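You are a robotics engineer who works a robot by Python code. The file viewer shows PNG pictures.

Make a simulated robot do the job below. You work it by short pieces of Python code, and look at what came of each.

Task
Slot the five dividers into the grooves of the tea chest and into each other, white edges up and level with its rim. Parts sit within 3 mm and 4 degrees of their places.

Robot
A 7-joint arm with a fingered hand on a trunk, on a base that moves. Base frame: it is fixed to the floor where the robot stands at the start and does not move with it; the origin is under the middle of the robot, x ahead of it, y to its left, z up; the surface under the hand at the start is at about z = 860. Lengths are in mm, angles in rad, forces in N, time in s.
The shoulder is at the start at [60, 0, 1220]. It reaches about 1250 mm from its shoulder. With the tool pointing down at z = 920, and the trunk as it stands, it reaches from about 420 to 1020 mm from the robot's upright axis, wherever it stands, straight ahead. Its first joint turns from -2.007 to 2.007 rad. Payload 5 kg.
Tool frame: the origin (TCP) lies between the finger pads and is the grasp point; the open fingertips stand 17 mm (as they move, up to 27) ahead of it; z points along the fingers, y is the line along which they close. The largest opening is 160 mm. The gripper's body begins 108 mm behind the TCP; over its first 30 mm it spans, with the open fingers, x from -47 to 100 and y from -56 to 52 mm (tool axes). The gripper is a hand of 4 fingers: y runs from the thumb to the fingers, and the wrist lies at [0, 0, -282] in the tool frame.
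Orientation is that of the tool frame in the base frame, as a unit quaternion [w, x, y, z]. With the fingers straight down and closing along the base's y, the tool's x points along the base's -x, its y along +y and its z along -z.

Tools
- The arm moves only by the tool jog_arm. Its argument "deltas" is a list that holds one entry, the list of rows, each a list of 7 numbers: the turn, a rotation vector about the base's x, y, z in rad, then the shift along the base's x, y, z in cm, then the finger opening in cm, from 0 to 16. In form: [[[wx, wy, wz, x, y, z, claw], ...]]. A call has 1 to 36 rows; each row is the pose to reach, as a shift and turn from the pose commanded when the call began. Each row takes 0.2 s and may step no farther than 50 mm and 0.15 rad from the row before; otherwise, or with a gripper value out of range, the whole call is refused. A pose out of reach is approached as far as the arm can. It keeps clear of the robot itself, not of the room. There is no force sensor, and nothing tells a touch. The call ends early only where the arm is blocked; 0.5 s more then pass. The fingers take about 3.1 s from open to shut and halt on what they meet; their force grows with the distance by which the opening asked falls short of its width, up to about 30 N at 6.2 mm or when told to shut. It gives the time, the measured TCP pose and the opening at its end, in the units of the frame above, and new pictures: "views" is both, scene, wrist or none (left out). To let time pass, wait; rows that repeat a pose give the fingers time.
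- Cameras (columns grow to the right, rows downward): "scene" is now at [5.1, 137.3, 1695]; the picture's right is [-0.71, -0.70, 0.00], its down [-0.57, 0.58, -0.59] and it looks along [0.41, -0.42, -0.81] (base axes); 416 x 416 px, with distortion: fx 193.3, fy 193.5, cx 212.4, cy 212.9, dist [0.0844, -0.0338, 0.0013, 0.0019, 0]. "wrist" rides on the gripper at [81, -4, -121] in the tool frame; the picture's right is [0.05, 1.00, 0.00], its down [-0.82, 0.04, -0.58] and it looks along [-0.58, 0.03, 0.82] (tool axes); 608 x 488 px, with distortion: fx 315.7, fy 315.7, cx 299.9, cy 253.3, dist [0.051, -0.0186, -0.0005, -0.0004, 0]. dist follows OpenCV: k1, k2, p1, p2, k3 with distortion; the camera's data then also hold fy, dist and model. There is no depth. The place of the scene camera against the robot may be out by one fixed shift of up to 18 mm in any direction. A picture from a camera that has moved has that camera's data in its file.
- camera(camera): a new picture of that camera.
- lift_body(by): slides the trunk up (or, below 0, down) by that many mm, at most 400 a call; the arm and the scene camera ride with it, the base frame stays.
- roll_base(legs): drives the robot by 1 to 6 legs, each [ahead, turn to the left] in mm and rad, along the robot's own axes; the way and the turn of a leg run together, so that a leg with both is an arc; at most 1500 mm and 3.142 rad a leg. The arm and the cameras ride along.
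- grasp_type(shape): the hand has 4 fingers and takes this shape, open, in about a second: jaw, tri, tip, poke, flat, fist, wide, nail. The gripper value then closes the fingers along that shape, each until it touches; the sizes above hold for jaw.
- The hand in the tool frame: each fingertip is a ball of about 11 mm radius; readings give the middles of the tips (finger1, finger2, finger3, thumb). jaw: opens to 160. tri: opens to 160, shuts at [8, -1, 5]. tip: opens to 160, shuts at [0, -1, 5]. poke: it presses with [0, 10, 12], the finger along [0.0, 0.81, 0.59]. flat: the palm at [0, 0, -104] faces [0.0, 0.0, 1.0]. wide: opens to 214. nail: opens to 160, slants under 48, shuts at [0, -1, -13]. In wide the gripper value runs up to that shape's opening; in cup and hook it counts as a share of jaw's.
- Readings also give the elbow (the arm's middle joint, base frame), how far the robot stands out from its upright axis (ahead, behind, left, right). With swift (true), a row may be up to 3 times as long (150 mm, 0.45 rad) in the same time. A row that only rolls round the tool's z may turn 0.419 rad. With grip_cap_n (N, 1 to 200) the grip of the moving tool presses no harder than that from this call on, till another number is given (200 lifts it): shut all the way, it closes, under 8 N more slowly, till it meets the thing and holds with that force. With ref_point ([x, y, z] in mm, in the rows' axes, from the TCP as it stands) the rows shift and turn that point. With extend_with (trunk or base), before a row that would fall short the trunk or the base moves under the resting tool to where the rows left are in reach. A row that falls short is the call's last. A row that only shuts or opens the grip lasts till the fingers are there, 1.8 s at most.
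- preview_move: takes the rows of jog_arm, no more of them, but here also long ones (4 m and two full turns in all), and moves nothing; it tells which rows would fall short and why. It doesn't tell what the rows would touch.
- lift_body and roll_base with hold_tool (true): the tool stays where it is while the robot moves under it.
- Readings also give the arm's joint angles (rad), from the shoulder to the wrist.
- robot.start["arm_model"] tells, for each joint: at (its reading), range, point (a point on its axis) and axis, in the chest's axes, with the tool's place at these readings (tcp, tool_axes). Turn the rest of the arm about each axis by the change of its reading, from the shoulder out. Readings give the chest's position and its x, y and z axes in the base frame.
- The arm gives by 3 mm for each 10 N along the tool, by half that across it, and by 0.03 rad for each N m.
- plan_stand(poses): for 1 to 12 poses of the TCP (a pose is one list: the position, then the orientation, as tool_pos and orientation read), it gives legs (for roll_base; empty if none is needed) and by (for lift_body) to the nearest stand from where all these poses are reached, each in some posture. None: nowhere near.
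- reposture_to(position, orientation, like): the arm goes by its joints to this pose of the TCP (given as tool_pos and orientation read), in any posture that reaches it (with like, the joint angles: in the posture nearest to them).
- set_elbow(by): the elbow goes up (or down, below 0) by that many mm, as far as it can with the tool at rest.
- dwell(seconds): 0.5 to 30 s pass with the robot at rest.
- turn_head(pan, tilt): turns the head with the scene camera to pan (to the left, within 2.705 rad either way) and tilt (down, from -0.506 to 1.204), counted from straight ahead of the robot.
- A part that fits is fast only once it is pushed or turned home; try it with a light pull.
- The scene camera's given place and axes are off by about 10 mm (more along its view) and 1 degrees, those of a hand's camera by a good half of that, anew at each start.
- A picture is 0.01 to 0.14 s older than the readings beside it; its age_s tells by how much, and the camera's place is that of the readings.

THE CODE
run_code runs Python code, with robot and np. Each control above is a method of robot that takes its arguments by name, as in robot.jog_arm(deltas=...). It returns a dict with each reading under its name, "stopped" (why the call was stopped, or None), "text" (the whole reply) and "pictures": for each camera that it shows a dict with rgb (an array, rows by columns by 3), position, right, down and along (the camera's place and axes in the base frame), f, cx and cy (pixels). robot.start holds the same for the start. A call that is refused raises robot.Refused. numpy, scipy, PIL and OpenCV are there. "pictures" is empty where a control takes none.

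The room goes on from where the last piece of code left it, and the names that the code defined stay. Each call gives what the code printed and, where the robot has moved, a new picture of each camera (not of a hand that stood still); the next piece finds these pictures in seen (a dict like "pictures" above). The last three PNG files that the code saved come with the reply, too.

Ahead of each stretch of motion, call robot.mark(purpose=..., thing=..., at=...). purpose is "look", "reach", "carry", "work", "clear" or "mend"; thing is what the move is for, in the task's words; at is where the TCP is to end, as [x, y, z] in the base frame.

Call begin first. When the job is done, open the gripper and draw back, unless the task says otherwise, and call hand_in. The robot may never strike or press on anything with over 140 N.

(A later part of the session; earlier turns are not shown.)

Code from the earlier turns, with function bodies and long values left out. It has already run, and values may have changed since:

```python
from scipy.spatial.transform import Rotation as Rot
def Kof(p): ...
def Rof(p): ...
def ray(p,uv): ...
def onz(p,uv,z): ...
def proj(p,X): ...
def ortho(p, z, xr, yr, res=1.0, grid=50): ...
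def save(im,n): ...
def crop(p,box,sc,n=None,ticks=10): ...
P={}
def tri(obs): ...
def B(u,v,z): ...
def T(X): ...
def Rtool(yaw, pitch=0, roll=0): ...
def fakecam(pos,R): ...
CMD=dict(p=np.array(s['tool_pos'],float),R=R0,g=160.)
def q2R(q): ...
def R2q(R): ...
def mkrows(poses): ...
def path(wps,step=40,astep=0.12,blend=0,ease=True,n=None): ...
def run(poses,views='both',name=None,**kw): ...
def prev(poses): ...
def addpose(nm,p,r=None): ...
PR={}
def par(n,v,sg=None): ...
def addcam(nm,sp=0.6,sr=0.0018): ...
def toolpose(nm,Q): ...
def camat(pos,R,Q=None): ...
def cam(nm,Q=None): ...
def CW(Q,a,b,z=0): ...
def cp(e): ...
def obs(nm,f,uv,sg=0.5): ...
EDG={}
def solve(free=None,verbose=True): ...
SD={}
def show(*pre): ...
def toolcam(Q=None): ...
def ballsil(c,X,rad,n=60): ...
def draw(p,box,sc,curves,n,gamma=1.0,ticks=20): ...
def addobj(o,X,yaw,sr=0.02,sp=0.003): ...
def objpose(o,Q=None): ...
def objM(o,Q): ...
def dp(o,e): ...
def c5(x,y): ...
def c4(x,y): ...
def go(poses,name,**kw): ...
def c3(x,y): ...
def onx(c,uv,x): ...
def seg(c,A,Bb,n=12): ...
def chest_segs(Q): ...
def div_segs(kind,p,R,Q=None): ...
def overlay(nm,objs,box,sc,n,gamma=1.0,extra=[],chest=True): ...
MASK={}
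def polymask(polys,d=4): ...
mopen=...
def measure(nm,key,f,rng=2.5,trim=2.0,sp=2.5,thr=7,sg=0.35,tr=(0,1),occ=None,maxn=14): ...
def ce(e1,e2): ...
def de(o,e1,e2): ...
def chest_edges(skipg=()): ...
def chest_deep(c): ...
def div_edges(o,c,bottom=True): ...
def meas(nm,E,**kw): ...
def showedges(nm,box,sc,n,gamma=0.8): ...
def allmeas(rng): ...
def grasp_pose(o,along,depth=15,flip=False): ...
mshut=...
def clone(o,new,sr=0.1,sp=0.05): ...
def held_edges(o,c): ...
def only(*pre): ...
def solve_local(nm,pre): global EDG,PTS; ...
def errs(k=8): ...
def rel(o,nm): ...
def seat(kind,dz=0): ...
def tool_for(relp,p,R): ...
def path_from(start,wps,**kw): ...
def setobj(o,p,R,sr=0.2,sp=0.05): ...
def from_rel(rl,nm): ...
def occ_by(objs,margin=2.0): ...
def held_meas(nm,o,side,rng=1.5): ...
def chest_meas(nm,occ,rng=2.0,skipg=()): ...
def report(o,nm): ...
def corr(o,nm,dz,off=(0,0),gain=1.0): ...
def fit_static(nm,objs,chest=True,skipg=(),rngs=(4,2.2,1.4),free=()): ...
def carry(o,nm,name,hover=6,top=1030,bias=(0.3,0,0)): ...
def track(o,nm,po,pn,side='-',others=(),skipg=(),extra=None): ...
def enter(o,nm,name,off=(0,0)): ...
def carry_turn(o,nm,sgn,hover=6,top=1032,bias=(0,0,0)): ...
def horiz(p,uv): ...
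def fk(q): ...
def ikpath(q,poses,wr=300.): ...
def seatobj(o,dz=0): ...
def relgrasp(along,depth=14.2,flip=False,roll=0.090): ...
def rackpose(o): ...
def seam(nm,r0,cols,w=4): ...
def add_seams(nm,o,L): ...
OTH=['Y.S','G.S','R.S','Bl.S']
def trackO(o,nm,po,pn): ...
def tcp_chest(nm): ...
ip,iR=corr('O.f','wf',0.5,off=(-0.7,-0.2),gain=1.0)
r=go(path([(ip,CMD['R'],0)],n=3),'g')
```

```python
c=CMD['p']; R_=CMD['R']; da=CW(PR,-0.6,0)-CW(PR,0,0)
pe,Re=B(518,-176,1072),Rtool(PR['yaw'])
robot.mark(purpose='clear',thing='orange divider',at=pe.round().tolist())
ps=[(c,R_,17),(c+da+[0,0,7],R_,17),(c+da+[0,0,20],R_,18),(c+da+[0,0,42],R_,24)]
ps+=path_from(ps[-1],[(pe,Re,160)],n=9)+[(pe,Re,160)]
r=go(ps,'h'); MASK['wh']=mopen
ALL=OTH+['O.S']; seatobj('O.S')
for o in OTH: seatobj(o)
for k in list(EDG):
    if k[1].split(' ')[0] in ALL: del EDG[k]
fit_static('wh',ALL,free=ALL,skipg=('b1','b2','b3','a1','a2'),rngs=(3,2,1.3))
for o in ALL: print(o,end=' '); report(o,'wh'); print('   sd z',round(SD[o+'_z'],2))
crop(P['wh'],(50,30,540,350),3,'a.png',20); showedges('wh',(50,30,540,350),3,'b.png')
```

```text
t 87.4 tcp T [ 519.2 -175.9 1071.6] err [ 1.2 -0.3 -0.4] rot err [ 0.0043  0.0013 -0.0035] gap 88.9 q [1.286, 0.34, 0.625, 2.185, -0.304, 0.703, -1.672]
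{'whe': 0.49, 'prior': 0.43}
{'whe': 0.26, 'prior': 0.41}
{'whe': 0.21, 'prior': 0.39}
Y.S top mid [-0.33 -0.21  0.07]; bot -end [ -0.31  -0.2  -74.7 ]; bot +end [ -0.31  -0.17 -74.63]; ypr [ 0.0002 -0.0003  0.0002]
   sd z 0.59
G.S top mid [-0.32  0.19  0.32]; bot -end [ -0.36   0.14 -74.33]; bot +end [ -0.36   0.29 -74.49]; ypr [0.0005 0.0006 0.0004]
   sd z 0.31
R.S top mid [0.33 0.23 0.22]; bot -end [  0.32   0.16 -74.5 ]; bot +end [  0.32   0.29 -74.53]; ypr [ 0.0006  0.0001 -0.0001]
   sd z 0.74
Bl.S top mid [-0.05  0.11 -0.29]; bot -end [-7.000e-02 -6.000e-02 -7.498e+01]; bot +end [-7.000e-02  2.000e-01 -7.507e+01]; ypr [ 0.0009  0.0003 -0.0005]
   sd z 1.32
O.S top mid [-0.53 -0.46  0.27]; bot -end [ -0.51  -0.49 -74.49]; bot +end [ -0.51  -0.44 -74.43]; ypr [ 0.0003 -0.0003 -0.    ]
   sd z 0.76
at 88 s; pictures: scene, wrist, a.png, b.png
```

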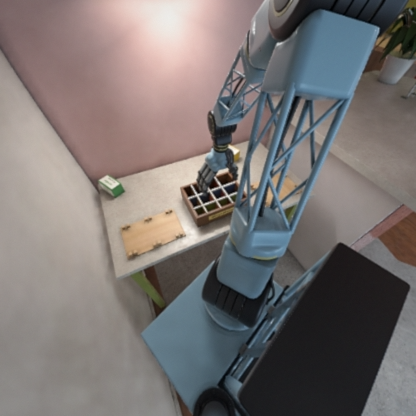

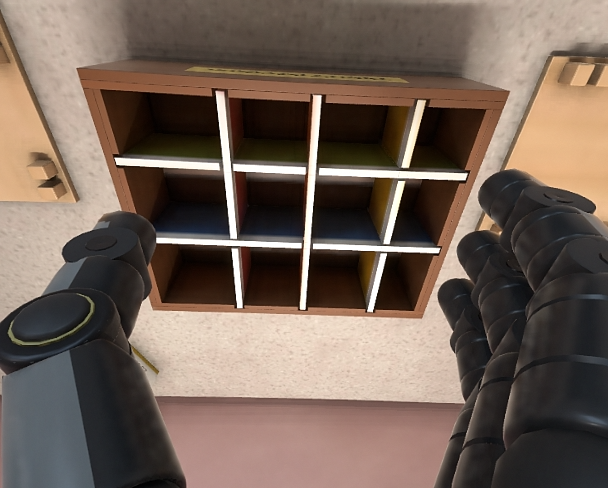

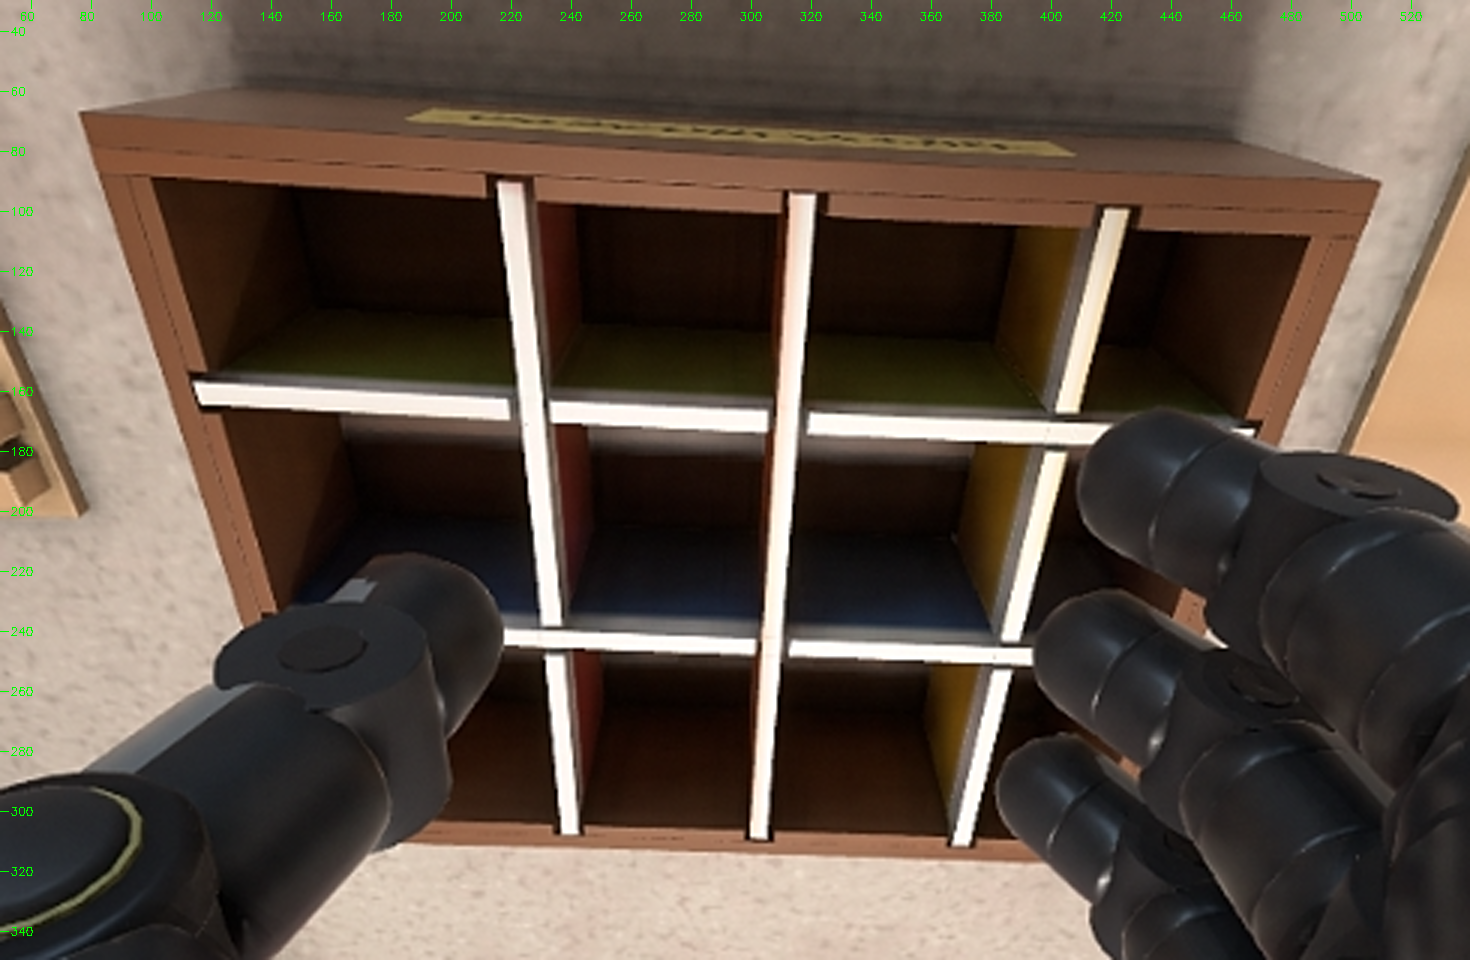

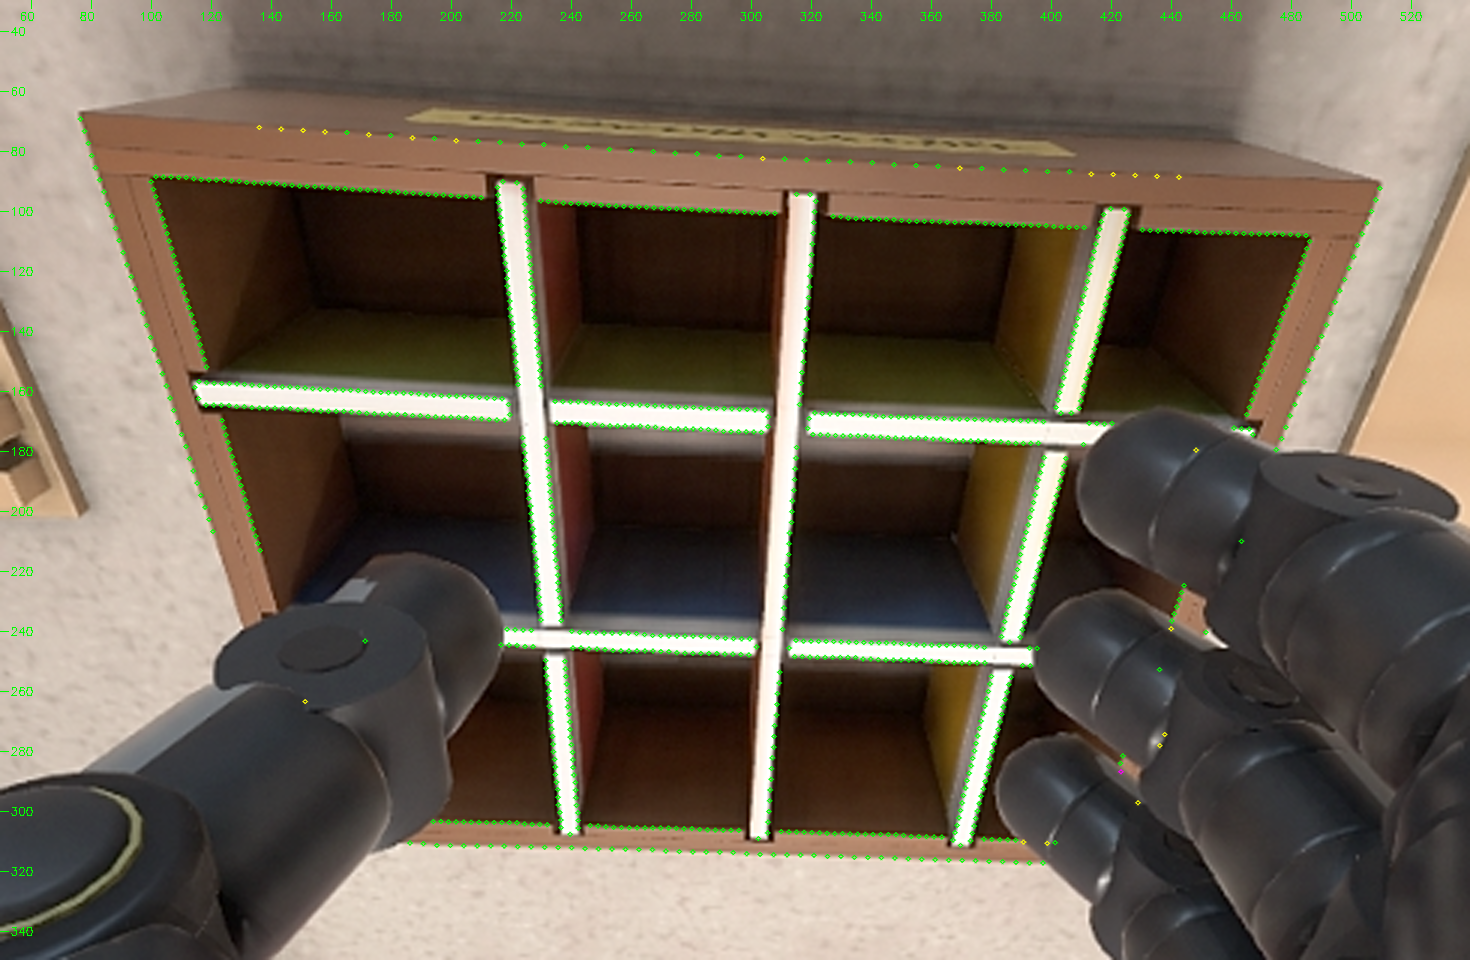

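Request:
hand_in()

```text
Handed in.
```

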